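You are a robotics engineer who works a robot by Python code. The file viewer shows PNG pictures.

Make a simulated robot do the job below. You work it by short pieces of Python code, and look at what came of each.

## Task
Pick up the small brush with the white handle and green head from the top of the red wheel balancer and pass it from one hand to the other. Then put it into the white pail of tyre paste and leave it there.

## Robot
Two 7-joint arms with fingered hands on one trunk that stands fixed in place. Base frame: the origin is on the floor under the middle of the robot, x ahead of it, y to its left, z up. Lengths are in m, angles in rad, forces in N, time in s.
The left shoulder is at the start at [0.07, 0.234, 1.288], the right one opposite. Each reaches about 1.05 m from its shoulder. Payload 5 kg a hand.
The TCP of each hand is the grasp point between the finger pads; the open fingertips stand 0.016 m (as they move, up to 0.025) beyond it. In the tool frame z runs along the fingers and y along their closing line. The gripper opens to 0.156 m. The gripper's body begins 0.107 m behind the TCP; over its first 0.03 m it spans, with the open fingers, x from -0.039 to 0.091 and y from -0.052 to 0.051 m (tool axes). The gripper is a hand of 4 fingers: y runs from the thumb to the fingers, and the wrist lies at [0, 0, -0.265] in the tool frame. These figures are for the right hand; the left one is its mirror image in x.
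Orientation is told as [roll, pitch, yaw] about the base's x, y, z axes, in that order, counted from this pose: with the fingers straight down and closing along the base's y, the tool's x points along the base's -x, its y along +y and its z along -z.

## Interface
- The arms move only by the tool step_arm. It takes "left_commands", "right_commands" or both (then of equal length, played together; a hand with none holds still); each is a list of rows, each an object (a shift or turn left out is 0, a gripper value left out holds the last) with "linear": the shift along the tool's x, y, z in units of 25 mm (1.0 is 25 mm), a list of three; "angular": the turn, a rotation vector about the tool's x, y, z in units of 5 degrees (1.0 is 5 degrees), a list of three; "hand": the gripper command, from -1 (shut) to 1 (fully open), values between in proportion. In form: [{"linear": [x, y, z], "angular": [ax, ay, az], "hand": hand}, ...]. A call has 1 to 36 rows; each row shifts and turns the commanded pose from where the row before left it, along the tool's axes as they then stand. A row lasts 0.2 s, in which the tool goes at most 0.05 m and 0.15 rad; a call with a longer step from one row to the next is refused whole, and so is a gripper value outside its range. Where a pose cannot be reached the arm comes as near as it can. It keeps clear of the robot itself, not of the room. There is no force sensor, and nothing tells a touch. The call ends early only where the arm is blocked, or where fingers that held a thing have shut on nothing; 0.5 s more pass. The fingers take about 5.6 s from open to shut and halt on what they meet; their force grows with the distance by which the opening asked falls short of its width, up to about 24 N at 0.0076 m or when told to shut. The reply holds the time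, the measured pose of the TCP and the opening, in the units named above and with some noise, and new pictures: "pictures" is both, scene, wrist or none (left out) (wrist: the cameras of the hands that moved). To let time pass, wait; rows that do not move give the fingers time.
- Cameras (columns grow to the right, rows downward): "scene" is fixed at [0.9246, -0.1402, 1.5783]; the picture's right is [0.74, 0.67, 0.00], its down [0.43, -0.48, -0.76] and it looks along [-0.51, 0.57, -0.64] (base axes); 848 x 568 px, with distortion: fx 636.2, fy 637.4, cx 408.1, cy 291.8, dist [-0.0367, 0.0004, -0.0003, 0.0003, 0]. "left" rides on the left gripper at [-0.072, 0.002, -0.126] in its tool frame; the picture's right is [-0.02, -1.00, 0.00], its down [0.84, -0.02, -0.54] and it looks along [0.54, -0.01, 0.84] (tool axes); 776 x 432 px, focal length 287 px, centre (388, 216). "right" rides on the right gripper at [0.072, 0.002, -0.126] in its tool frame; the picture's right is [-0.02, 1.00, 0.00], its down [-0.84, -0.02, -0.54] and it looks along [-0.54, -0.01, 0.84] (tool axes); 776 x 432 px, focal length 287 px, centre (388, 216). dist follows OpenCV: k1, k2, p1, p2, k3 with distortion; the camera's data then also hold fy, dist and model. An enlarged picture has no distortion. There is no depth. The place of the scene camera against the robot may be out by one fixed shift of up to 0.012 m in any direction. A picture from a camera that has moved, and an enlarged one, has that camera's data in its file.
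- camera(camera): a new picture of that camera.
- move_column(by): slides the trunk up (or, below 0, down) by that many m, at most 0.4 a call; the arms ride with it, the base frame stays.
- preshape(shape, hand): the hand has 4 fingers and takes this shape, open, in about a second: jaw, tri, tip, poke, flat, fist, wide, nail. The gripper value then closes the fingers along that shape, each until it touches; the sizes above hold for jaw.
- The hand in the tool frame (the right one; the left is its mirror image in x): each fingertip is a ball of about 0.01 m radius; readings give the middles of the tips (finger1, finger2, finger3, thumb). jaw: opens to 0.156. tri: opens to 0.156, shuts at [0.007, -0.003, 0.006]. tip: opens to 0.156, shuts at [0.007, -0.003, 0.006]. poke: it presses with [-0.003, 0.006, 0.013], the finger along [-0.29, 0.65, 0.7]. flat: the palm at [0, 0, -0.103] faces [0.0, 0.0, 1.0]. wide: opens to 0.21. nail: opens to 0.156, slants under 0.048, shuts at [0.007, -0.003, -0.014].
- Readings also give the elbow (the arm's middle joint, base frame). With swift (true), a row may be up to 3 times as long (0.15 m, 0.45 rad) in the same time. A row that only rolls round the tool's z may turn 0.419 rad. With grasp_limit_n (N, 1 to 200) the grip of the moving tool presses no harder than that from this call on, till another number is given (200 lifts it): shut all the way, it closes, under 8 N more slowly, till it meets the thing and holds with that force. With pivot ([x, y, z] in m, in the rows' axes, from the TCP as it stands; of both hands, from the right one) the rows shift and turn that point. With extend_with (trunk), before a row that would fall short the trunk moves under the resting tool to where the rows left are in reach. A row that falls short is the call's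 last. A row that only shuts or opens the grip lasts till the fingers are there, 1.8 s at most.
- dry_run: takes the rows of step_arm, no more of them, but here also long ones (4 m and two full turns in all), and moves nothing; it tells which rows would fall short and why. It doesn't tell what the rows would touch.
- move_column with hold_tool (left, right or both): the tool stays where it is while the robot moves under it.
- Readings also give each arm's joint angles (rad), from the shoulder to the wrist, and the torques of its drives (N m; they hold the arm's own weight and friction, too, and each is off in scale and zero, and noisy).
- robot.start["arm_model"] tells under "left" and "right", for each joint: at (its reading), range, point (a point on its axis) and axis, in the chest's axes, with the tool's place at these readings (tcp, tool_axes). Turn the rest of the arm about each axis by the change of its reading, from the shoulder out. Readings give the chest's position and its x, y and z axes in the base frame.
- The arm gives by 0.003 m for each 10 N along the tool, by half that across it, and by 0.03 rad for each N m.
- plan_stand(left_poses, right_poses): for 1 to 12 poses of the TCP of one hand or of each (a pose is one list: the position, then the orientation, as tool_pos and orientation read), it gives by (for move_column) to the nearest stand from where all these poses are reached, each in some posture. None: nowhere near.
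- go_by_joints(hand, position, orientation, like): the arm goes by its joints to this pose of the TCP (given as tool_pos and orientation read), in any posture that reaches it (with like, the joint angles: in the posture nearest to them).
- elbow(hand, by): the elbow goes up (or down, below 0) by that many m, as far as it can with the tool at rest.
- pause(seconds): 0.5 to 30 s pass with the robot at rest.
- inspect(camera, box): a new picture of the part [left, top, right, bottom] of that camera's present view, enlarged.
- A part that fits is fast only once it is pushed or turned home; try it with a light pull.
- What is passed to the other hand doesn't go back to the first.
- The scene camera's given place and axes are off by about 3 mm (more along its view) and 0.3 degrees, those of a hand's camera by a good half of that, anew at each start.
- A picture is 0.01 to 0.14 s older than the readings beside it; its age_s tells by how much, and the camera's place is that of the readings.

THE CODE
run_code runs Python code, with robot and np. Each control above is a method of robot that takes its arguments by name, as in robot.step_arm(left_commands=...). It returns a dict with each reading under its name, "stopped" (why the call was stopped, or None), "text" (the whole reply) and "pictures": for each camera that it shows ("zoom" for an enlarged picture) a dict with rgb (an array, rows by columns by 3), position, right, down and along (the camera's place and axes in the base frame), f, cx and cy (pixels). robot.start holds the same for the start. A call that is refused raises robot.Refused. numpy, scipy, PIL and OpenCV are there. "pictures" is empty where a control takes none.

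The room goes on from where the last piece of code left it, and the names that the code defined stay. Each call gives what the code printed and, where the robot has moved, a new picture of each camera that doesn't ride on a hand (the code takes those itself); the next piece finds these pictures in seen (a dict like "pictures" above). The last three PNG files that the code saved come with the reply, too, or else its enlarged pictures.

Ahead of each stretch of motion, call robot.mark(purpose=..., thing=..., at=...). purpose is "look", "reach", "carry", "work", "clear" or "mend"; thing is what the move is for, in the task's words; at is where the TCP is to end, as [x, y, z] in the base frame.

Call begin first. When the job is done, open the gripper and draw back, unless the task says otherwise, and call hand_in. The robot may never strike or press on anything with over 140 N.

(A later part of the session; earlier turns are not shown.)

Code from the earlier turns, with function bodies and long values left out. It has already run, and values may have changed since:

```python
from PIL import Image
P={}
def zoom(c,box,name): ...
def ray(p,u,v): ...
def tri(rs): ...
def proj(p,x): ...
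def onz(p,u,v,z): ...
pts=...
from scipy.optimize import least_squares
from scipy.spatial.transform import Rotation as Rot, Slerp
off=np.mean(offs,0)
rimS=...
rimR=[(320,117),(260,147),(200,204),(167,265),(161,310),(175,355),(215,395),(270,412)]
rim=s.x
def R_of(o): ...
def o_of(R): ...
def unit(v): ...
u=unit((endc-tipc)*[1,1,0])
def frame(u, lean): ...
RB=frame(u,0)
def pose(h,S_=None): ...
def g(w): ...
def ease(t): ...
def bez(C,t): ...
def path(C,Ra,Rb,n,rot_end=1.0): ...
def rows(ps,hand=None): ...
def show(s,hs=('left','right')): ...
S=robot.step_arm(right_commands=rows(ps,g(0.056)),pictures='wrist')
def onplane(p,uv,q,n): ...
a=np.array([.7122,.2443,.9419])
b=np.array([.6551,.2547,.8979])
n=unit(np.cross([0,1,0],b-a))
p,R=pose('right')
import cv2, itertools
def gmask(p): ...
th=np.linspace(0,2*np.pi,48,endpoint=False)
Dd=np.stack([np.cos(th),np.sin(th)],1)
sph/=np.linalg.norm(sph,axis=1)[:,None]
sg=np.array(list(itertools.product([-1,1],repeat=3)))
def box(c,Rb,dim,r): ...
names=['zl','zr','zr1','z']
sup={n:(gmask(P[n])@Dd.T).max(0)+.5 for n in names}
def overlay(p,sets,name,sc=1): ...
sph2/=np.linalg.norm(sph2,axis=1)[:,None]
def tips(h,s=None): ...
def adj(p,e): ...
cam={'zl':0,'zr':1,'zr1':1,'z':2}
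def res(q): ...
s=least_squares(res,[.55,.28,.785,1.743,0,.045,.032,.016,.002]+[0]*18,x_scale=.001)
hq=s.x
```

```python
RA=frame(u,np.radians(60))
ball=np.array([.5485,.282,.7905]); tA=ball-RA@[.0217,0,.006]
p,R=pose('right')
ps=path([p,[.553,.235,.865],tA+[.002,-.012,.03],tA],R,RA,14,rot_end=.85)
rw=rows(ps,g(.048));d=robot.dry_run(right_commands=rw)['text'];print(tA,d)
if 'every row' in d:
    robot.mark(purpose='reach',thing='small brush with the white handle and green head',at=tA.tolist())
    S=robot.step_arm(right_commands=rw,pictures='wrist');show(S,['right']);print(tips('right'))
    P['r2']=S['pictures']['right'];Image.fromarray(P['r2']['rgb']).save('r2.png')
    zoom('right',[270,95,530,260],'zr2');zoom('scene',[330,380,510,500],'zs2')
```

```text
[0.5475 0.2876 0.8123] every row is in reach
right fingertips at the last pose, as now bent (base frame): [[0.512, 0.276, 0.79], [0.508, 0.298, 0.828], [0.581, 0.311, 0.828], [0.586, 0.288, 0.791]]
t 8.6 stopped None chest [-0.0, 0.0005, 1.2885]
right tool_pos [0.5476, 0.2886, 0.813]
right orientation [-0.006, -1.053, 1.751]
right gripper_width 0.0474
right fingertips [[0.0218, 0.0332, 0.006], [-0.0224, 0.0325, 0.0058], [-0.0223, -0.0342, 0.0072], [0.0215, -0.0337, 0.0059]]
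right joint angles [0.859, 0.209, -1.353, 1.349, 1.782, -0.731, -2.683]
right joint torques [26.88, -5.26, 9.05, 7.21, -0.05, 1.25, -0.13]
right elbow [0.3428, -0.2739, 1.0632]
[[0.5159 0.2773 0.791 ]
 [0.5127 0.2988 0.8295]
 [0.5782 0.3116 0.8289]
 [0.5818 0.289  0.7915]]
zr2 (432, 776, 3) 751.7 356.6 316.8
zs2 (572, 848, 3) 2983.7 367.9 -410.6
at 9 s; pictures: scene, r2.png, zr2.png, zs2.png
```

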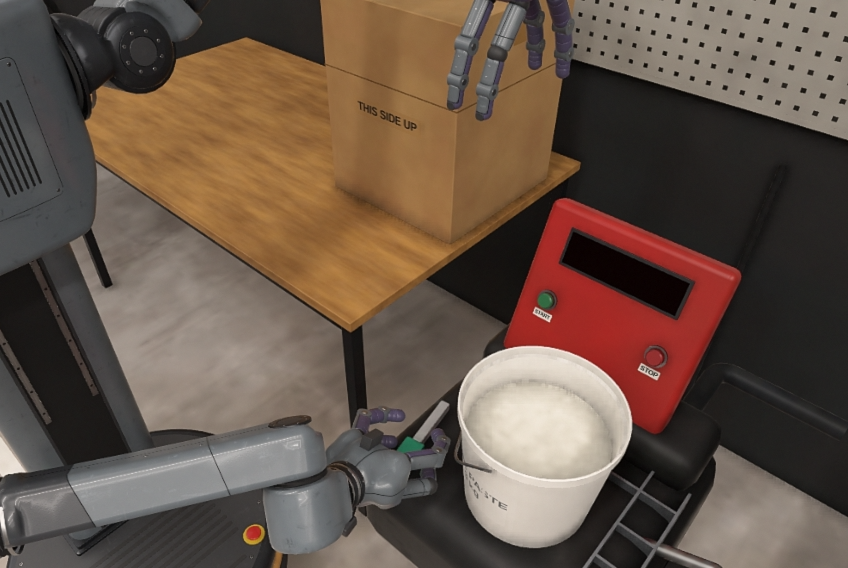

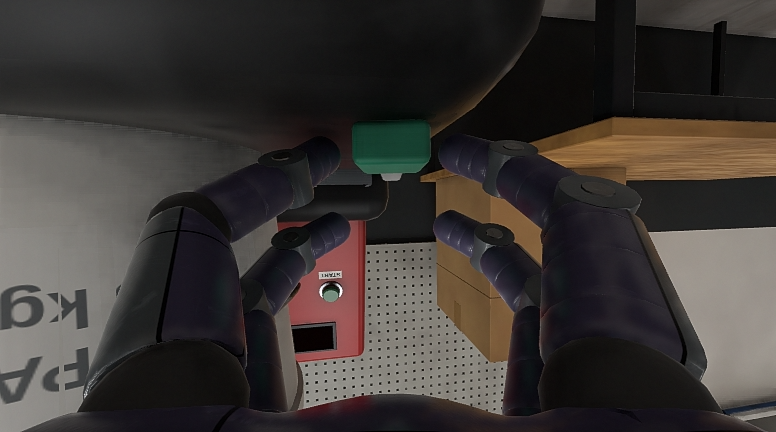

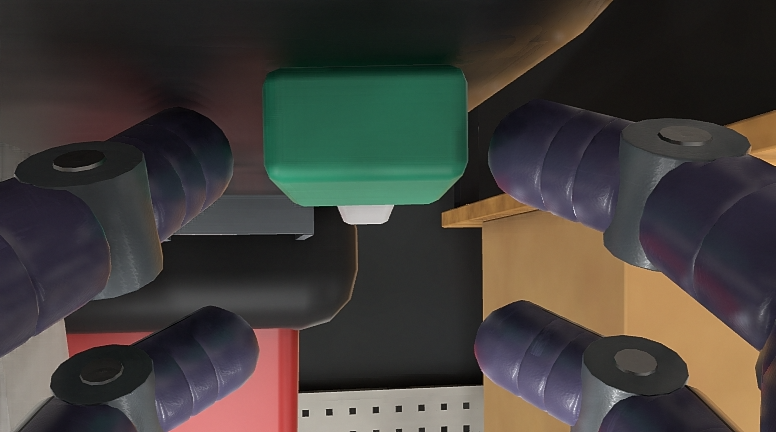

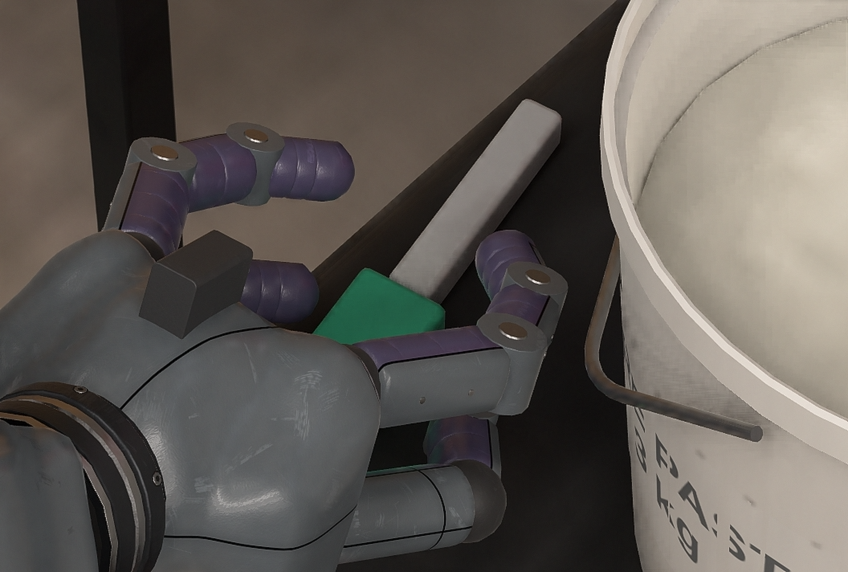

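```python
S=robot.step_arm(right_commands=[{'hand':-1}],grasp_limit_n=18,pictures='wrist');show(S,['right']);print(S['text'][-300:])
zoom('right',[270,95,530,260],'zr3');zoom('scene',[330,380,510,500],'zs3')
```

```text
t 11.0 stopped None chest [-0.0, 0.0005, 1.2885]
right tool_pos [0.5478, 0.2881, 0.8128]
right orientation [-0.006, -1.051, 1.749]
right gripper_width 0.017
right fingertips [[0.0218, 0.0244, 0.0055], [-0.0219, 0.0075, 0.0056], [-0.0219, -0.0049, 0.0058], [0.0224, -0.0226, 0.0065]]
right joint angles [0.859, 0.209, -1.354, 1.349, 1.782, -0.73, -2.681]
right joint torques [26.51, -6.15, 9.8, 7.18, 0.01, 1.23, -0.12]
right elbow [0.3398, -0.2757, 1.0631]
15, 9.8, 7.18, 0.01, 1.23, -0.12]
right_elbow: [0.3398, -0.2757, 1.0631]
right joints allow a turn about the tool's z of: [6.109, -0.349]
trunk travel left (down, up): [-0.674, 0.266]
chest position: [-0.0, 0.0005, 1.2885]
chest axes: [[1.0, 0.0, -0.0002], [0.0, 1.0, -0.0002], [0.0002, 0.0002, 1.0]]
zr3 (432, 776, 3) 751.7 356.6 316.8
zs3 (572, 848, 3) 2983.7 367.9 -410.6
at 11 s; pictures: scene, zr3.png, zs3.png
```

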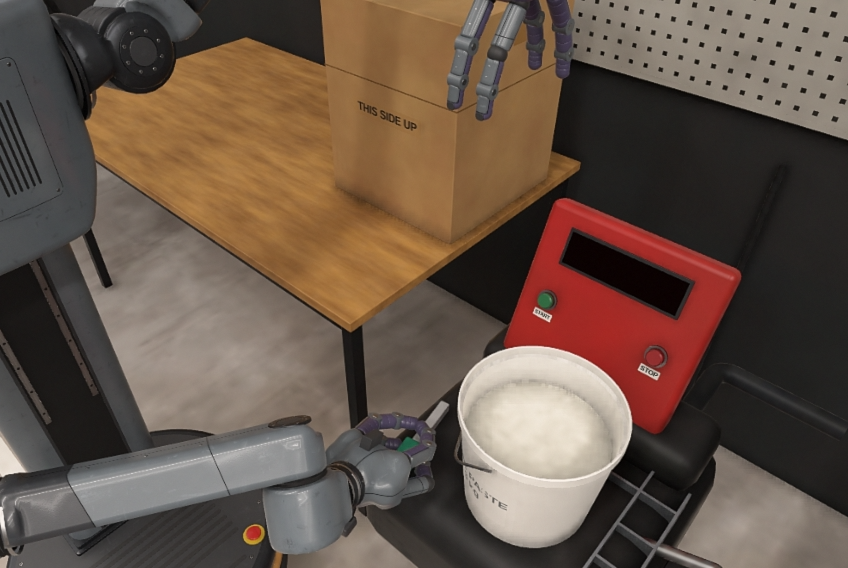

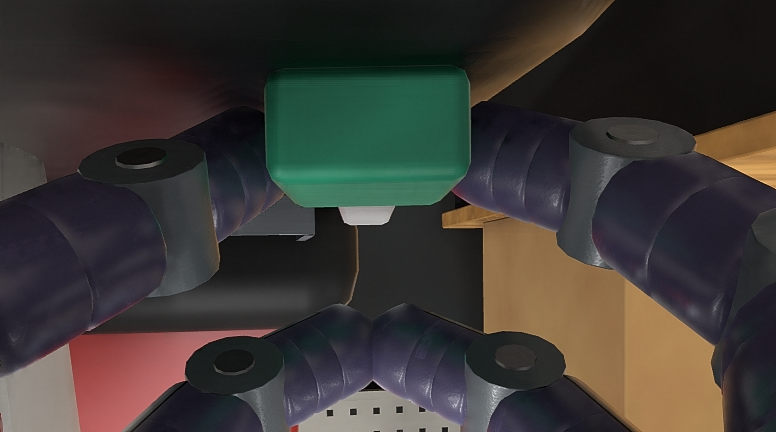

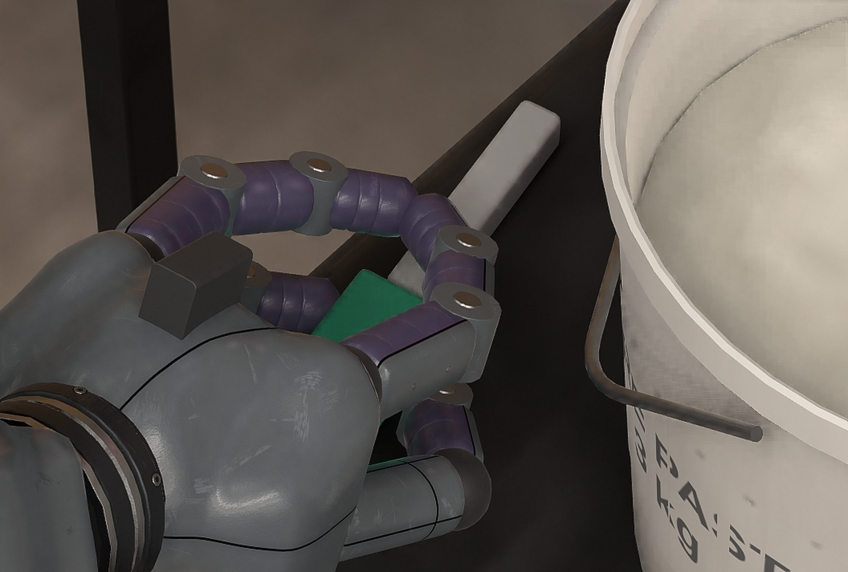

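```python
p,R=pose('right')
q=p+[-.002,-.004,.045]
robot.mark(purpose='carry',thing='small brush with the white handle and green head',at=[.53,.255,1.045])
S=robot.step_arm(right_commands=rows(path([p,q],R,R,6)),pictures='none');show(S,['right'])
zoom('right',[270,95,530,260],'zr4');zoom('scene',[330,360,510,480],'zs4')
```

```text
t 12.5 stopped None chest [-0.0, 0.0005, 1.2885]
right tool_pos [0.5439, 0.2835, 0.858]
right orientation [-0.008, -1.05, 1.753]
right gripper_width 0.0172
right fingertips [[0.0218, 0.0244, 0.0055], [-0.0226, 0.0085, 0.0055], [-0.0219, -0.0049, 0.0058], [0.0224, -0.0226, 0.0065]]
right joint angles [0.913, 0.272, -1.367, 1.477, 1.754, -0.724, -2.562]
right joint torques [26.36, -5.39, 11.08, 6.08, -0.03, 1.3, -0.13]
right elbow [0.3506, -0.2976, 1.0808]
zr4 (432, 776, 3) 751.7 356.6 316.8
zs4 (572, 848, 3) 2983.7 367.9 -316.3
at 13 s; pictures: scene, zr4.png, zs4.png
```

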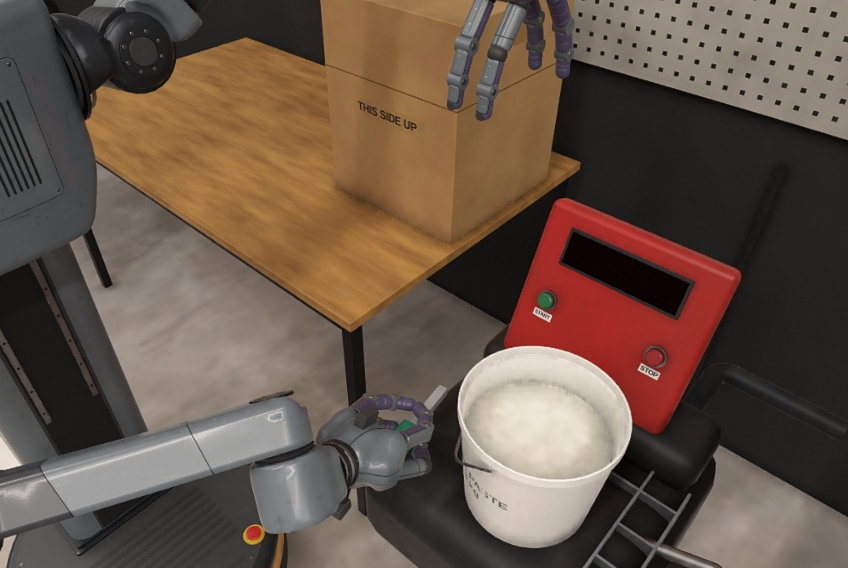

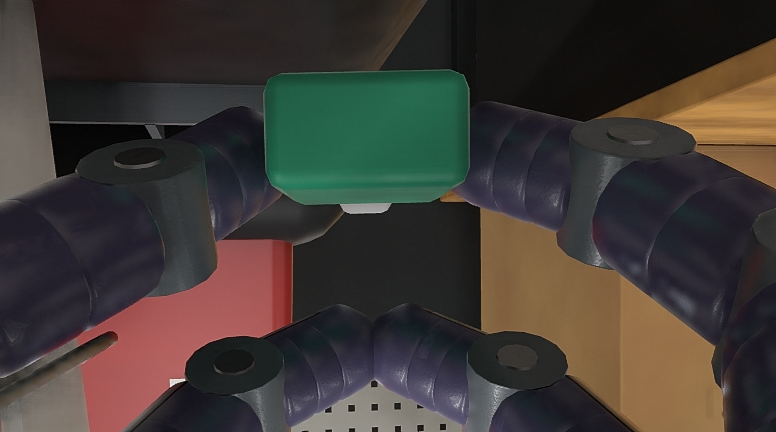

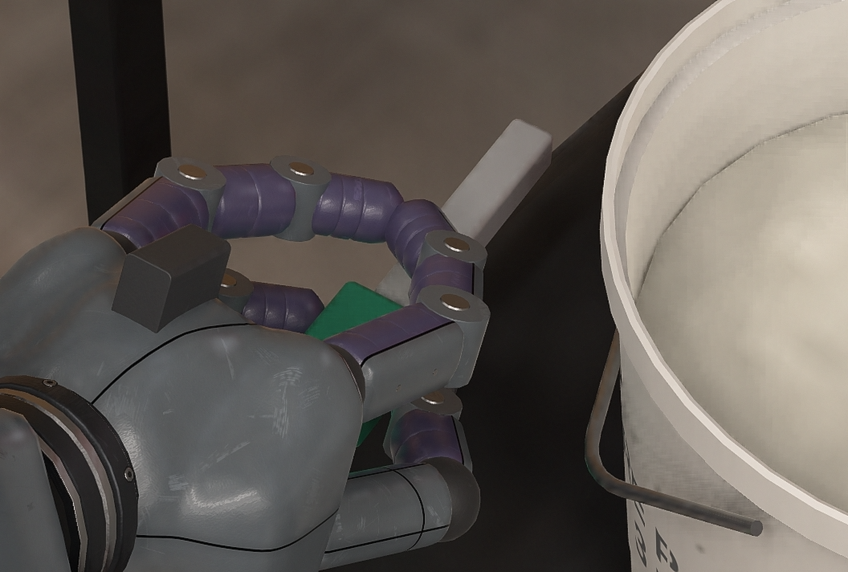

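```python
p,R=pose('right');pl,Rl=pose('left')
tH=np.array([.532,.262,1.03]);preB=np.array([.516,.356,1.08])
rr=rows(path([p,[.535,.266,.94],tH],R,R,21));rl=rows(path([pl,[.51,.39,1.19],preB],Rl,RB,21),g(.04))
d=robot.dry_run(left_commands=rl,right_commands=rr)['text'];print(d)
if 'every row' in d:
    robot.mark(purpose='carry',thing='small brush, to pass it from one hand to the other',at=tH.tolist())
    S=robot.step_arm(left_commands=rl,right_commands=rr,pictures='wrist');show(S)
    P['l5']=S['pictures']['left']
    zoom('right',[270,95,530,260],'zr5');zoom('left',[240,40,540,280],'zl5');zoom('scene',[300,180,540,360],'zs5')
```

```text
every row is in reach
left fingertips at the last pose, as now bent (base frame): [[0.424, 0.362, 1.074], [0.432, 0.318, 1.074], [0.605, 0.349, 1.074], [0.598, 0.392, 1.074]]
right fingertips at the last pose, as now bent (base frame): [[0.511, 0.252, 1.008], [0.522, 0.276, 1.046], [0.536, 0.278, 1.046], [0.557, 0.26, 1.008]]
t 17.3 stopped None chest [-0.0001, 0.0005, 1.2879]
left tool_pos [0.5158, 0.3563, 1.0797]
left orientation [0.0, 0.003, 1.74]
left gripper_width 0.0398
left fingertips [[-0.0221, 0.0301, 0.0061], [0.0222, 0.0298, 0.0063], [0.0214, -0.0301, 0.0063], [-0.0219, -0.0294, 0.0063]]
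left joint angles [-0.201, 2.318, -0.044, 1.918, -0.911, 1.112, 0.419]
left joint torques [12.73, 13.81, 6.83, -4.84, 0.53, -0.05, -0.14]
left elbow [0.1508, 0.4934, 1.5177]
right tool_pos [0.5338, 0.2631, 1.0298]
right orientation [-0.005, -1.051, 1.753]
right gripper_width 0.0172
right fingertips [[0.0218, 0.0244, 0.0055], [-0.0226, 0.0085, 0.0055], [-0.0219, -0.0049, 0.0058], [0.0224, -0.0226, 0.0065]]
right joint angles [1.112, 0.424, -1.309, 1.801, 1.733, -0.796, -2.222]
right joint torques [26.76, -2.08, 12.87, 4.06, -0.45, 1.82, -0.14]
right elbow [0.3735, -0.3455, 1.1478]
zr5 (432, 776, 3) 751.7 356.6 316.8
zl5 (432, 776, 3) 516.8 384.4 316.8
zs5 (572, 848, 3) 2020.4 386.1 355.1
at 17 s; pictures: scene, zr5.png, zl5.png, zs5.png
```

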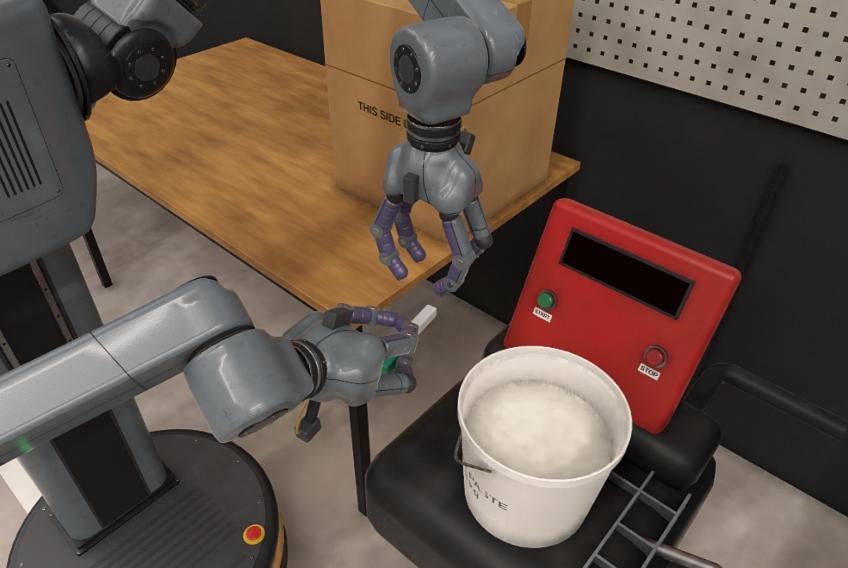

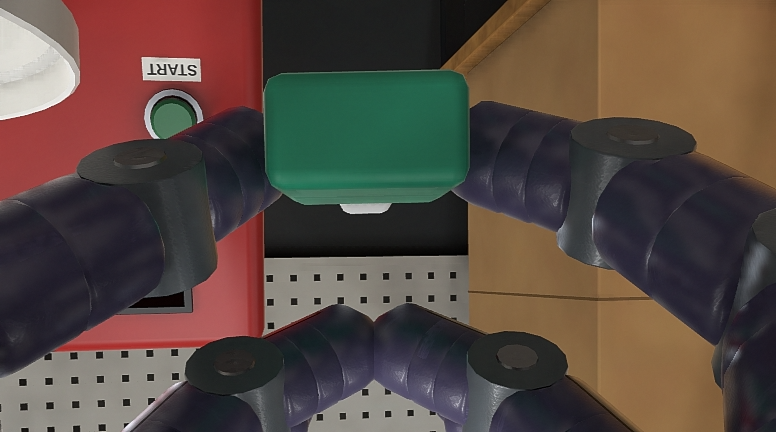

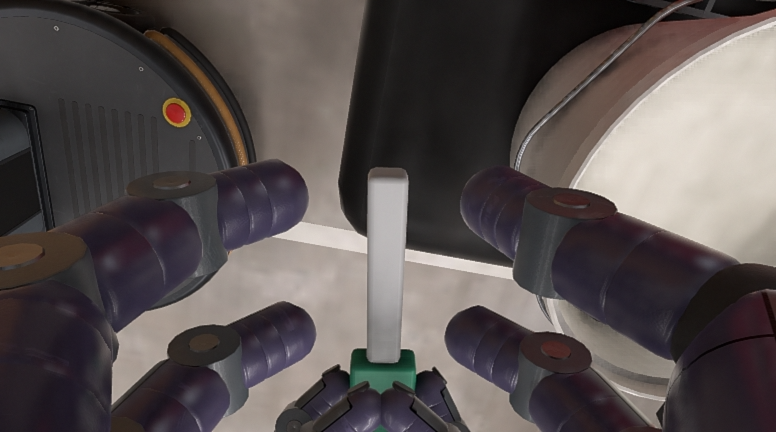

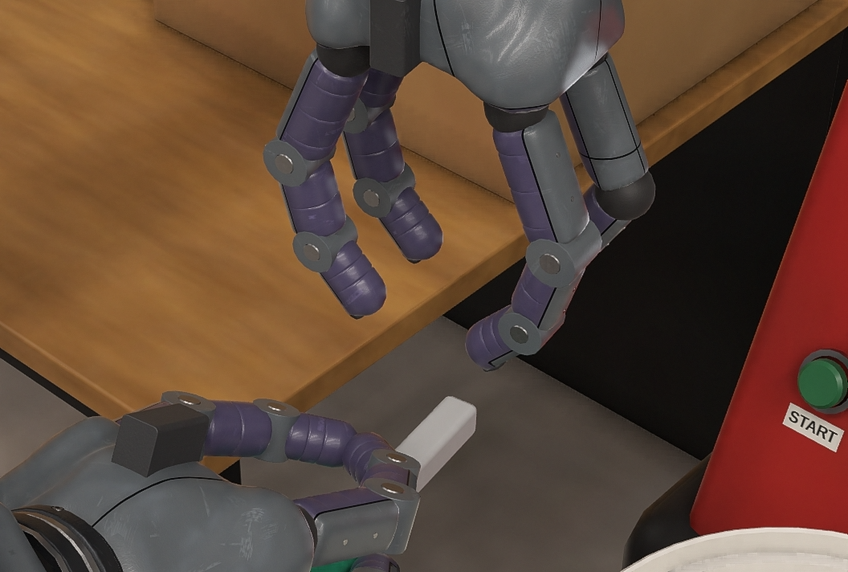

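```python
P['zs5']['position']=np.array([0.9246,-0.1402,1.5783])+off
print('tips L',tips('left'),proj(P['zs5'],tips('left')),proj(P['zl5'],tips('left')))
print('tips R',tips('right'),proj(P['zs5'],tips('right')),proj(P['zl5'],tips('right')))
E=tri([ray(P['zs5'],448,397),ray(P['zl5'],369,179),ray(P['zr5'],388-8,211)]);F=tri([ray(P['zs5'],475,408),ray(P['zl5'],407,179),ray(P['zr5'],343-8,212)])
print(E,F)
print(tri([ray(P['zs5'],448,397),ray(P['zl5'],369,179)]),tri([ray(P['zs5'],475,408),ray(P['zl5'],407,179)]))
print('junction',onz(P['zl5'],384,362,1.011))
zoom('left',[320,110,460,280],'zl5b')
overlay(P['zl5'],[t+.01*sph2 for t in np.r_[tips('left'),tips('right')]],'o1.png',2)
overlay(P['zs5'],[t+.01*sph2 for t in np.r_[tips('left'),tips('right')]],'o2.png',1)
```

```text
tips L [[0.4824 0.373  1.0735]
 [0.4902 0.3294 1.0735]
 [0.5491 0.3403 1.0735]
 [0.5411 0.3828 1.0733]] [[416.2289 227.277 ]
 [359.0738 282.864 ]
 [488.472  332.3704]
 [540.6889 274.7584]] [[276.2796 201.9713]
 [289.9629 335.4151]
 [478.1136 337.0359]
 [494.85   207.3271]]
tips R [[0.5109 0.2528 1.0081]
 [0.5226 0.2773 1.0467]
 [0.5358 0.2796 1.0459]
 [0.5571 0.2617 1.0072]] [[268.2892 522.1012]
 [330.1739 432.7343]
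 [359.1099 446.5864]
 [369.0063 568.094 ]] [[336.669  388.6007]
 [365.071  409.8217]
 [396.7771 409.1474]
 [429.1289 387.6632]]
(array([0.5095, 0.3615, 1.0078]), [0.0041, 0.0017, 0.0034]) (array([0.5237, 0.364 , 1.0079]), [0.0035, 0.0016, 0.0033])
(array([0.5095, 0.3618, 1.003 ]), [0.0015, 0.0015]) (array([0.5237, 0.3642, 1.0032]), [0.0006, 0.0006])
junction [0.5308 0.2765 1.011 ]
zl5b (432, 776, 3) 729.6 382.9 269.4
at 17 s; pictures: zl5b.png, o1.png, o2.png
```

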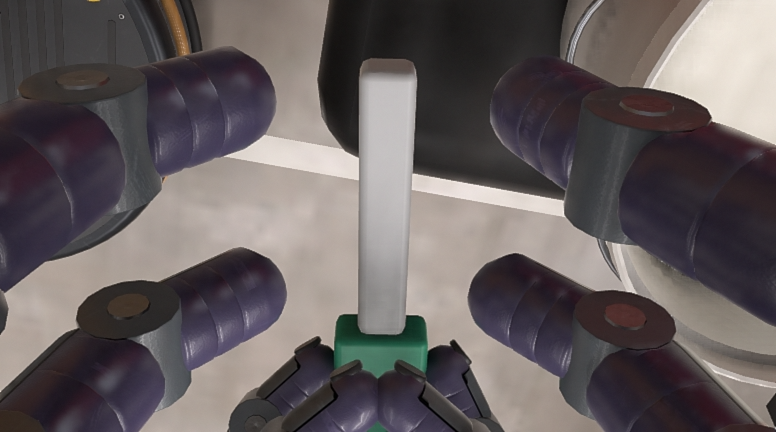

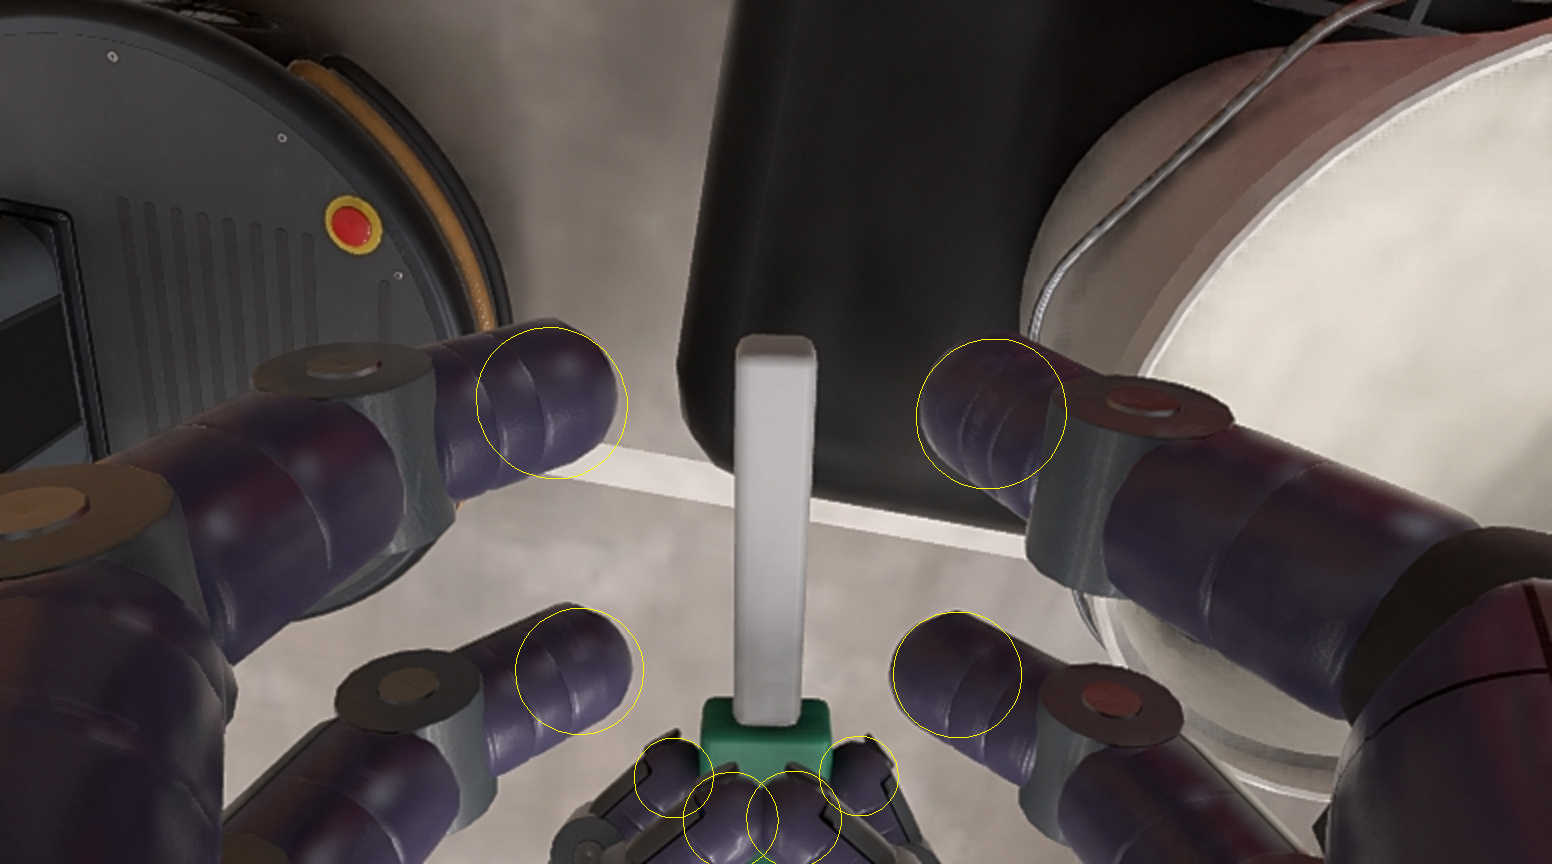

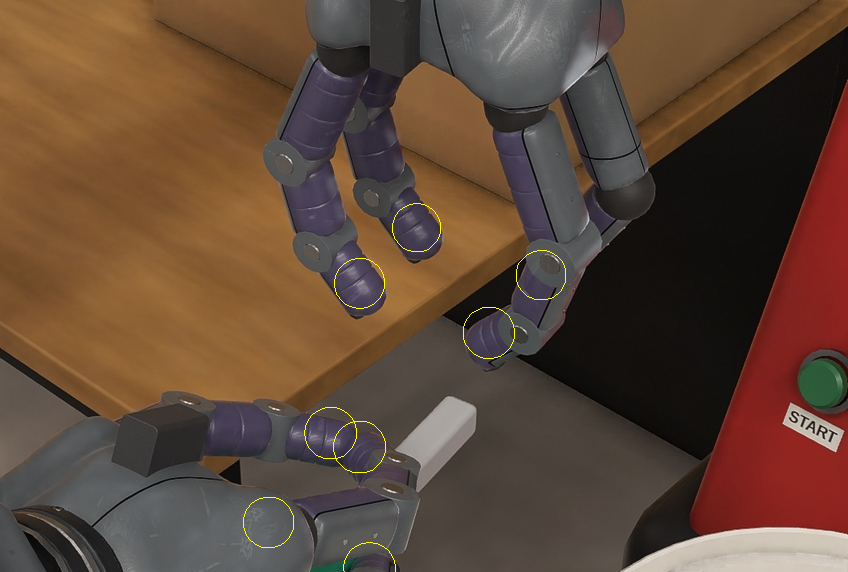

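```python
print(tri([ray(P['zs5'],448,388),ray(P['zl5'],370,180)]),tri([ray(P['zs5'],475,399),ray(P['zl5'],408,180)]))
RB2=frame(u,np.radians(-4));tB=np.array([.5218,.3315,1.003])-RB2[:,2]*.006
pl,Rl=pose('left')
rl=rows(path([pl,tB+[-.003,.018,.03],tB],Rl,RB2,9),g(.034))
d=robot.dry_run(left_commands=rl)['text'];print(d)
if 'every row' in d:
    robot.mark(purpose='reach',thing='white handle of the small brush',at=tB.tolist())
    S=robot.step_arm(left_commands=rl,pictures='none');show(S);print(tips('left'))
    zoom('right',[270,95,530,260],'zr6');zoom('left',[240,80,540,280],'zl6');zoom('scene',[340,260,490,370],'zs6')
```

```text
(array([0.5094, 0.3626, 1.0074]), [0.001, 0.001]) (array([0.5234, 0.365 , 1.0075]), [0.0002, 0.0002])
every row is in reach
left fingertips at the last pose, as now bent (base frame): [[0.488, 0.347, 1.002], [0.495, 0.304, 1.005], [0.554, 0.314, 1.004], [0.547, 0.357, 1.002]]
t 19.4 stopped None chest [0.0001, 0.0004, 1.2878]
left tool_pos [0.5211, 0.3298, 1.0089]
left orientation [0.002, 0.071, 1.747]
left gripper_width 0.0339
left fingertips [[-0.0227, 0.0257, 0.006], [0.0226, 0.0261, 0.0063], [0.0217, -0.0265, 0.0051], [-0.0226, -0.027, 0.0064]]
left joint angles [-0.374, 2.281, -0.002, 1.923, -0.932, 0.953, 0.449]
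left joint torques [14.01, 12.96, 6.74, -3.81, 0.66, -0.32, -0.16]
left elbow [0.1835, 0.5, 1.4919]
right tool_pos [0.5341, 0.2631, 1.0296]
right orientation [-0.005, -1.051, 1.753]
right gripper_width 0.0172
right fingertips [[0.0218, 0.0244, 0.0055], [-0.0226, 0.0085, 0.0055], [-0.0219, -0.0049, 0.0058], [0.0224, -0.0226, 0.0065]]
right joint angles [1.112, 0.424, -1.309, 1.801, 1.733, -0.796, -2.222]
right joint torques [26.64, -2.77, 12.75, 4.04, -0.4, 1.69, -0.1]
right elbow [0.3735, -0.3455, 1.1478]
[[0.4919 0.3472 1.0014]
 [0.4994 0.3026 1.0043]
 [0.551  0.3128 1.0053]
 [0.5438 0.3563 1.0009]]
zr6 (432, 776, 3) 751.7 356.6 316.8
zl6 (432, 776, 3) 620.2 383.7 293.8
zs6 (572, 848, 3) 3311.3 388.0 165.1
at 19 s; pictures: scene, zr6.png, zl6.png, zs6.png
```

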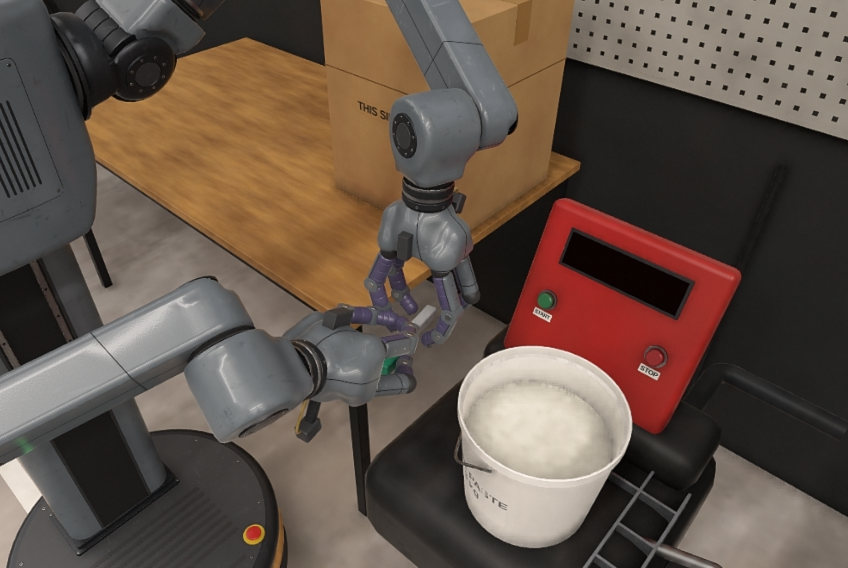

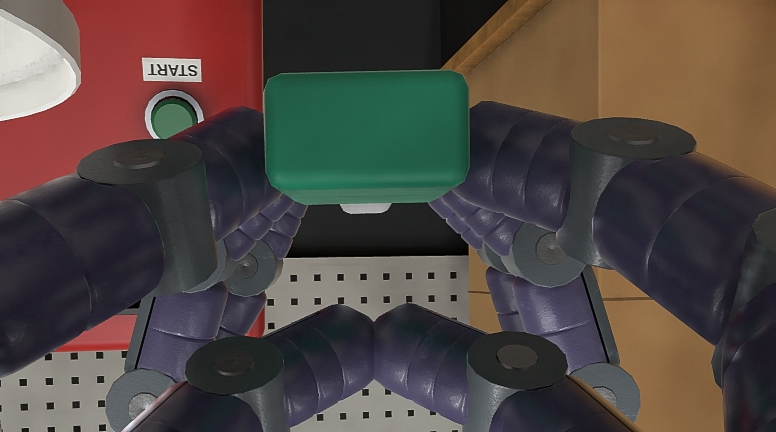

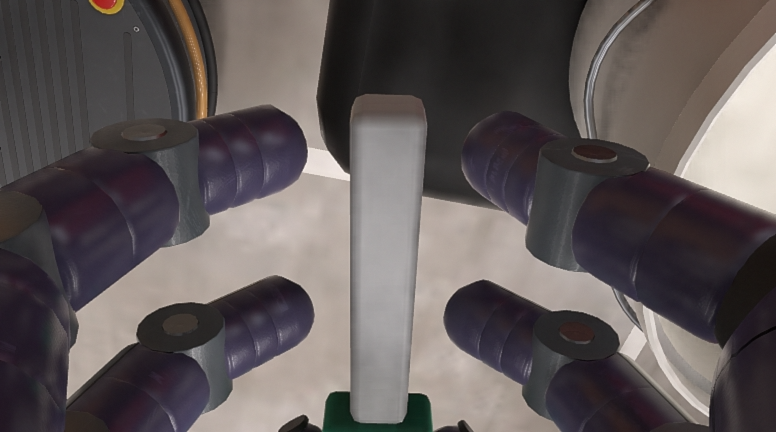

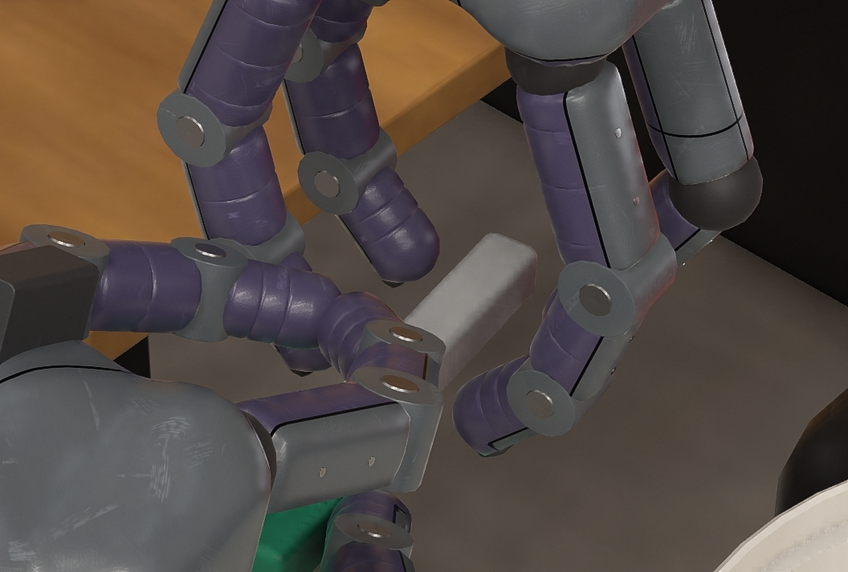

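```python
P['zs6']['position']=np.array([0.9246,-0.1402,1.5783])+off
T=tips('left');pp=proj(P['zs6'],T);print(pp)
dv=np.array([401,245])-pp[0];print(dv)
E=tri([ray(P['zs6'],*(np.array([492,234])-dv)),ray(P['zl6'],352,122)]);F=tri([ray(P['zs6'],*(np.array([535,252])-dv)),ray(P['zl6'],424,123)])
pl,Rl=pose('left');e=Rl.T@((E[0]+F[0])/2-pl);print(E,F,e)
if -.004<e[2]<.003:
    S=robot.step_arm(left_commands=[{'hand':-1}],grasp_limit_n=16,pictures='none');show(S)
    zoom('right',[270,95,530,260],'zr7');zoom('left',[240,80,540,280],'zl7');zoom('scene',[340,260,490,370],'zs7')
```

```text
[[396.7481 234.4911]
 [301.2593 325.075 ]
 [481.526  396.5691]
 [570.8066 308.0997]]
[ 4.2519 10.5089]
(array([0.5092, 0.3624, 1.0058]), [0.0008, 0.0008]) (array([0.5231, 0.3647, 1.006 ]), [0.0001, 0.0001]) [-0.0342 -0.0011  0.0006]
t 20.9 stopped None chest [0.0001, 0.0004, 1.2879]
left tool_pos [0.5212, 0.33, 1.0089]
left orientation [0.002, 0.069, 1.747]
left gripper_width 0.0123
left fingertips [[-0.022, 0.0151, 0.0071], [0.0216, 0.0148, 0.0062], [0.0219, -0.0141, 0.0059], [-0.0223, -0.0154, 0.0059]]
left joint angles [-0.374, 2.281, -0.003, 1.923, -0.932, 0.951, 0.45]
left joint torques [13.37, 13.76, 7.06, -3.56, 0.65, -0.08, -0.1]
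left elbow [0.1835, 0.5, 1.4919]
right tool_pos [0.5338, 0.2632, 1.0299]
right orientation [-0.004, -1.051, 1.751]
right gripper_width 0.0172
right fingertips [[0.0218, 0.0244, 0.0055], [-0.0226, 0.0085, 0.0055], [-0.0219, -0.0049, 0.0058], [0.0224, -0.0226, 0.0065]]
right joint angles [1.112, 0.424, -1.307, 1.801, 1.735, -0.796, -2.222]
right joint torques [27.52, -2.45, 12.6, 3.83, -0.57, 1.72, -0.1]
right elbow [0.3735, -0.3455, 1.1478]
zr7 (432, 776, 3) 751.7 356.6 316.8
zl7 (432, 776, 3) 620.2 383.7 293.8
zs7 (572, 848, 3) 3311.3 388.0 165.1
at 21 s; pictures: scene, zr7.png, zl7.png, zs7.png
```

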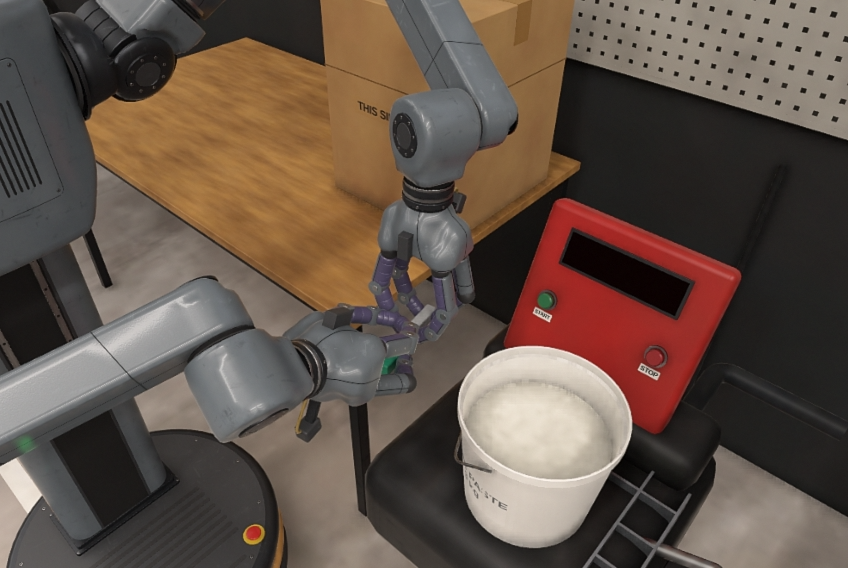

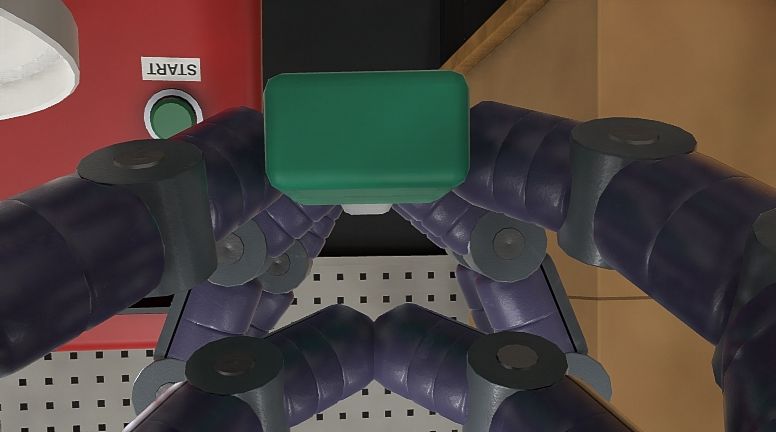

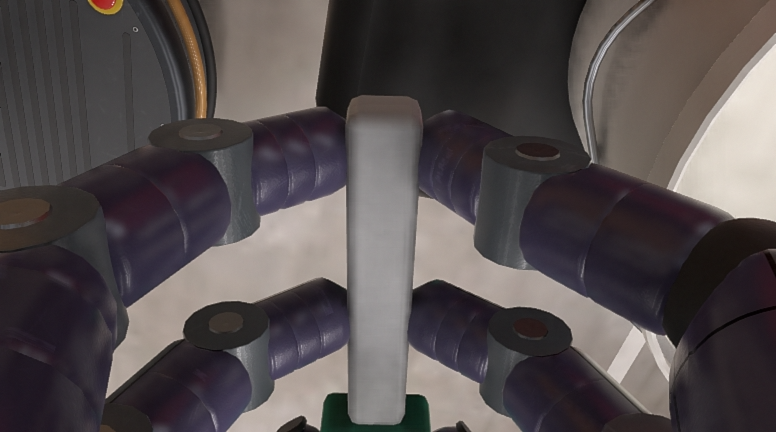

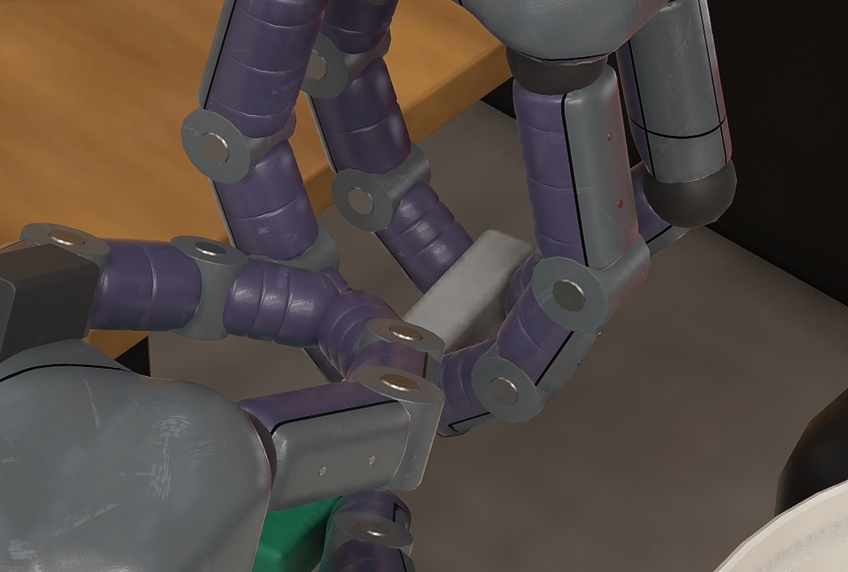

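```python
p,R=pose('right');rest=np.array([.53,.09,1.075])
ps=path([p,p-R[:,2]*.08,rest],R,R,10)
rr=[{'hand':g(.05)}]+rows(ps,[g(.05)]*2+[g(.09)]*8)
d=robot.dry_run(right_commands=rr)['text'];print(d)
if 'every row' in d:
    robot.mark(purpose='clear',thing='small brush, now in the left hand',at=rest.tolist())
    S=robot.step_arm(right_commands=rr,pictures='none');show(S)
    P['l8']=robot.camera(camera='left')['pictures']['left'];Image.fromarray(P['l8']['rgb']).save('l8.png')
    zoom('left',[240,100,540,320],'zl8');zoom('scene',[330,270,500,390],'zs8')
```

```text
every row is in reach
right fingertips at the last pose, as now bent (base frame): [[0.507, 0.079, 1.053], [0.518, 0.103, 1.091], [0.532, 0.105, 1.091], [0.553, 0.086, 1.053]]
t 24.4 stopped None chest [0.0001, 0.0004, 1.2885]
left tool_pos [0.5212, 0.33, 1.0089]
left orientation [0.002, 0.071, 1.745]
left gripper_width 0.0122
left fingertips [[-0.022, 0.0151, 0.0071], [0.0216, 0.0148, 0.0062], [0.0219, -0.0141, 0.0059], [-0.0223, -0.0154, 0.0059]]
left joint angles [-0.377, 2.281, -0.003, 1.923, -0.934, 0.949, 0.449]
left joint torques [14.24, 13.88, 6.99, -3.82, 0.63, -0.2, -0.08]
left elbow [0.1846, 0.5044, 1.4893]
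right tool_pos [0.5306, 0.0891, 1.0735]
right orientation [-0.005, -1.053, 1.753]
right gripper_width 0.0896
right fingertips [[0.0222, 0.0544, 0.0065], [-0.0221, 0.0545, 0.0065], [-0.022, -0.0551, 0.0075], [0.022, -0.0541, 0.0064]]
right joint angles [1.058, 0.843, -1.121, 2.037, 1.998, -0.949, -2.398]
right joint torques [24.76, 1.25, 12.35, 2.26, -0.16, 1.39, -0.05]
right elbow [0.2999, -0.4754, 1.1737]
zl8 (432, 776, 3) 563.8 384.1 227.8
zs8 (572, 848, 3) 3032.8 391.1 103.5
at 24 s; pictures: scene, l8.png, zl8.png, zs8.png
```

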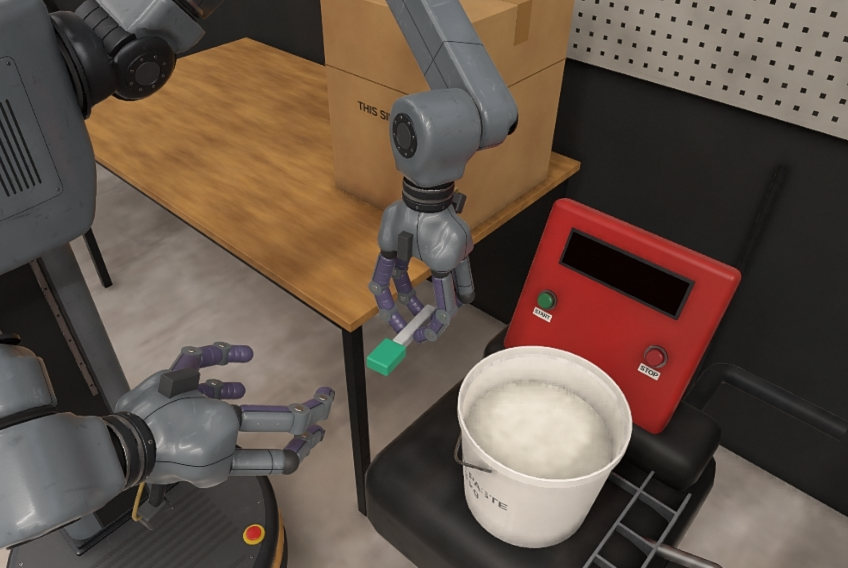

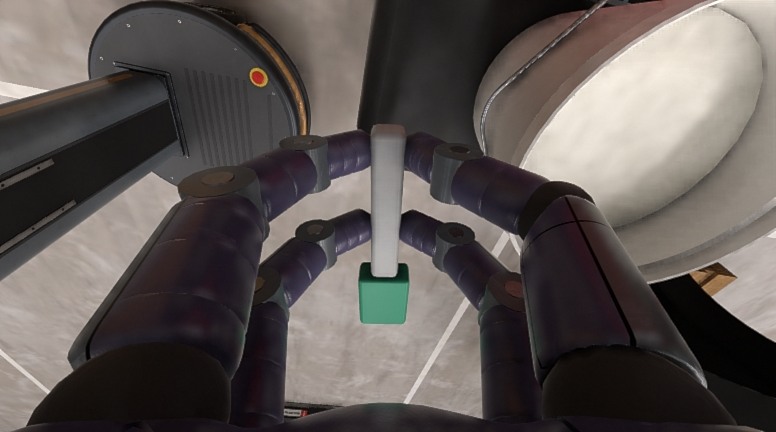

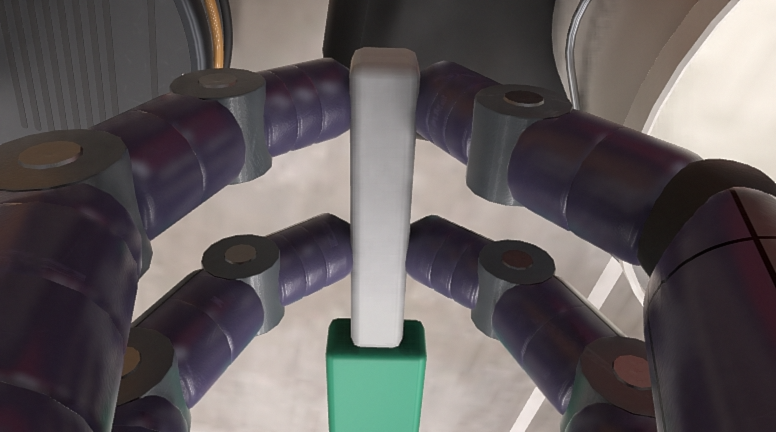

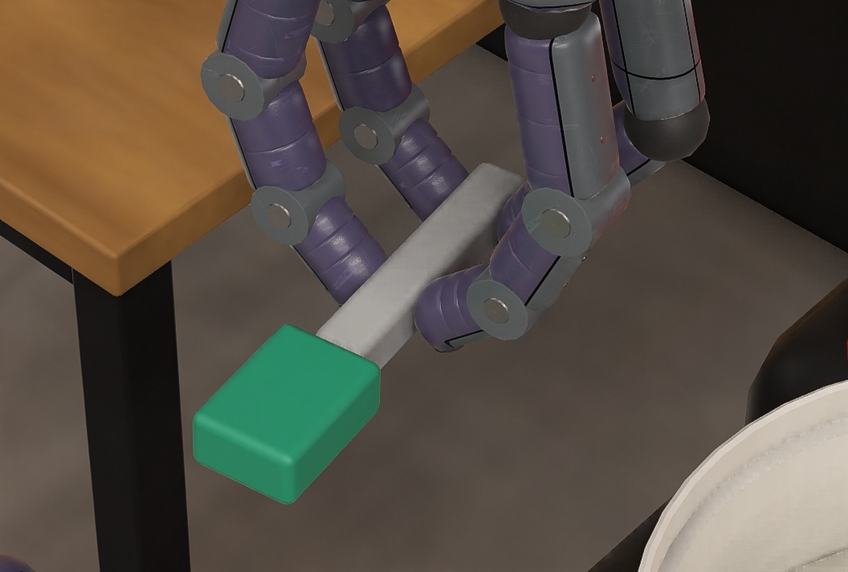

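```python
off2=off-0.003*np.array(P['zp']['down'])-0.0007*np.array(P['zp']['right'])
for n in ['zs8','zp']: P[n]['position']=np.array([0.9246,-0.1402,1.5783])+off2
psL=[(700,7),(745,25),(762,65),(755,110),(720,165),(670,203),(620,224)]
psS=[(190,225),(225,180),(270,155),(340,144),(420,165),(490,215),(527,285)]
psR=[(170,310),(200,335),(255,347)]
s=least_squares(lambda q:[np.linalg.norm(onz(P[n],*uv,q[2])[:2]-q[:2])-q[3] for n,L in(('zp',psS),('l8',psL),('zrp',psR)) for uv in L],[.71,.35,.9,.09]);print('paste',s.x,s.fun);paste=s.x
rimL=[(522,165),(560,103),(620,45),(680,10),(650,283),(720,268),(775,241)]
s=least_squares(lambda q:[np.linalg.norm(onz(P[n],*uv,q[2])[:2]-q[:2])-q[3] for n,L in(('zp',rimS),('l8',rimL),('zrp',rimR)) for uv in L],[.71,.35,.96,.1]);print('rim',s.x,s.fun);rim=s.x
pl,Rl=pose('left')
for a,b in [((195,417),(360,323)),((292,464),(407,323))]:
    x=tri([ray(P['zs8'],*a),ray(P['l8'],*b)]);print(x,Rl.T@(x[0]-pl))
zoom('left',[470,0,776,290],'zl8b');zoom('scene',[450,340,640,490],'zp8')
```

```text
paste [0.7115 0.3519 0.9043 0.0951] [ 0.0007 -0.0002 -0.0001  0.001  -0.0012 -0.002  -0.0022  0.0004  0.0008
  0.0004  0.0015  0.0032  0.0001 -0.0036  0.001   0.001  -0.0009]
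rim [0.7108 0.3504 0.9668 0.1066] [-0.0009 -0.0018 -0.0026 -0.0021 -0.0039 -0.0053 -0.0013  0.0001  0.0002
 -0.     -0.0003 -0.0024 -0.0014  0.0002  0.0032  0.0053  0.0044 -0.0049
  0.0064  0.0077  0.0005  0.0012  0.0004  0.0005  0.0003 -0.0009 -0.001
 -0.0015]
(array([0.523 , 0.2311, 1.0148]), [0.0015, 0.0015]) [0.0979 0.0154 0.0011]
(array([0.5543, 0.2361, 1.0146]), [0.0001, 0.0001]) [ 0.0983 -0.0163  0.0013]
zl8b (432, 776, 3) 427.7 198.0 321.8
zp8 (572, 848, 3) 2402.4 -96.7 -181.8
at 24 s; pictures: zl8b.png, zp8.png
```

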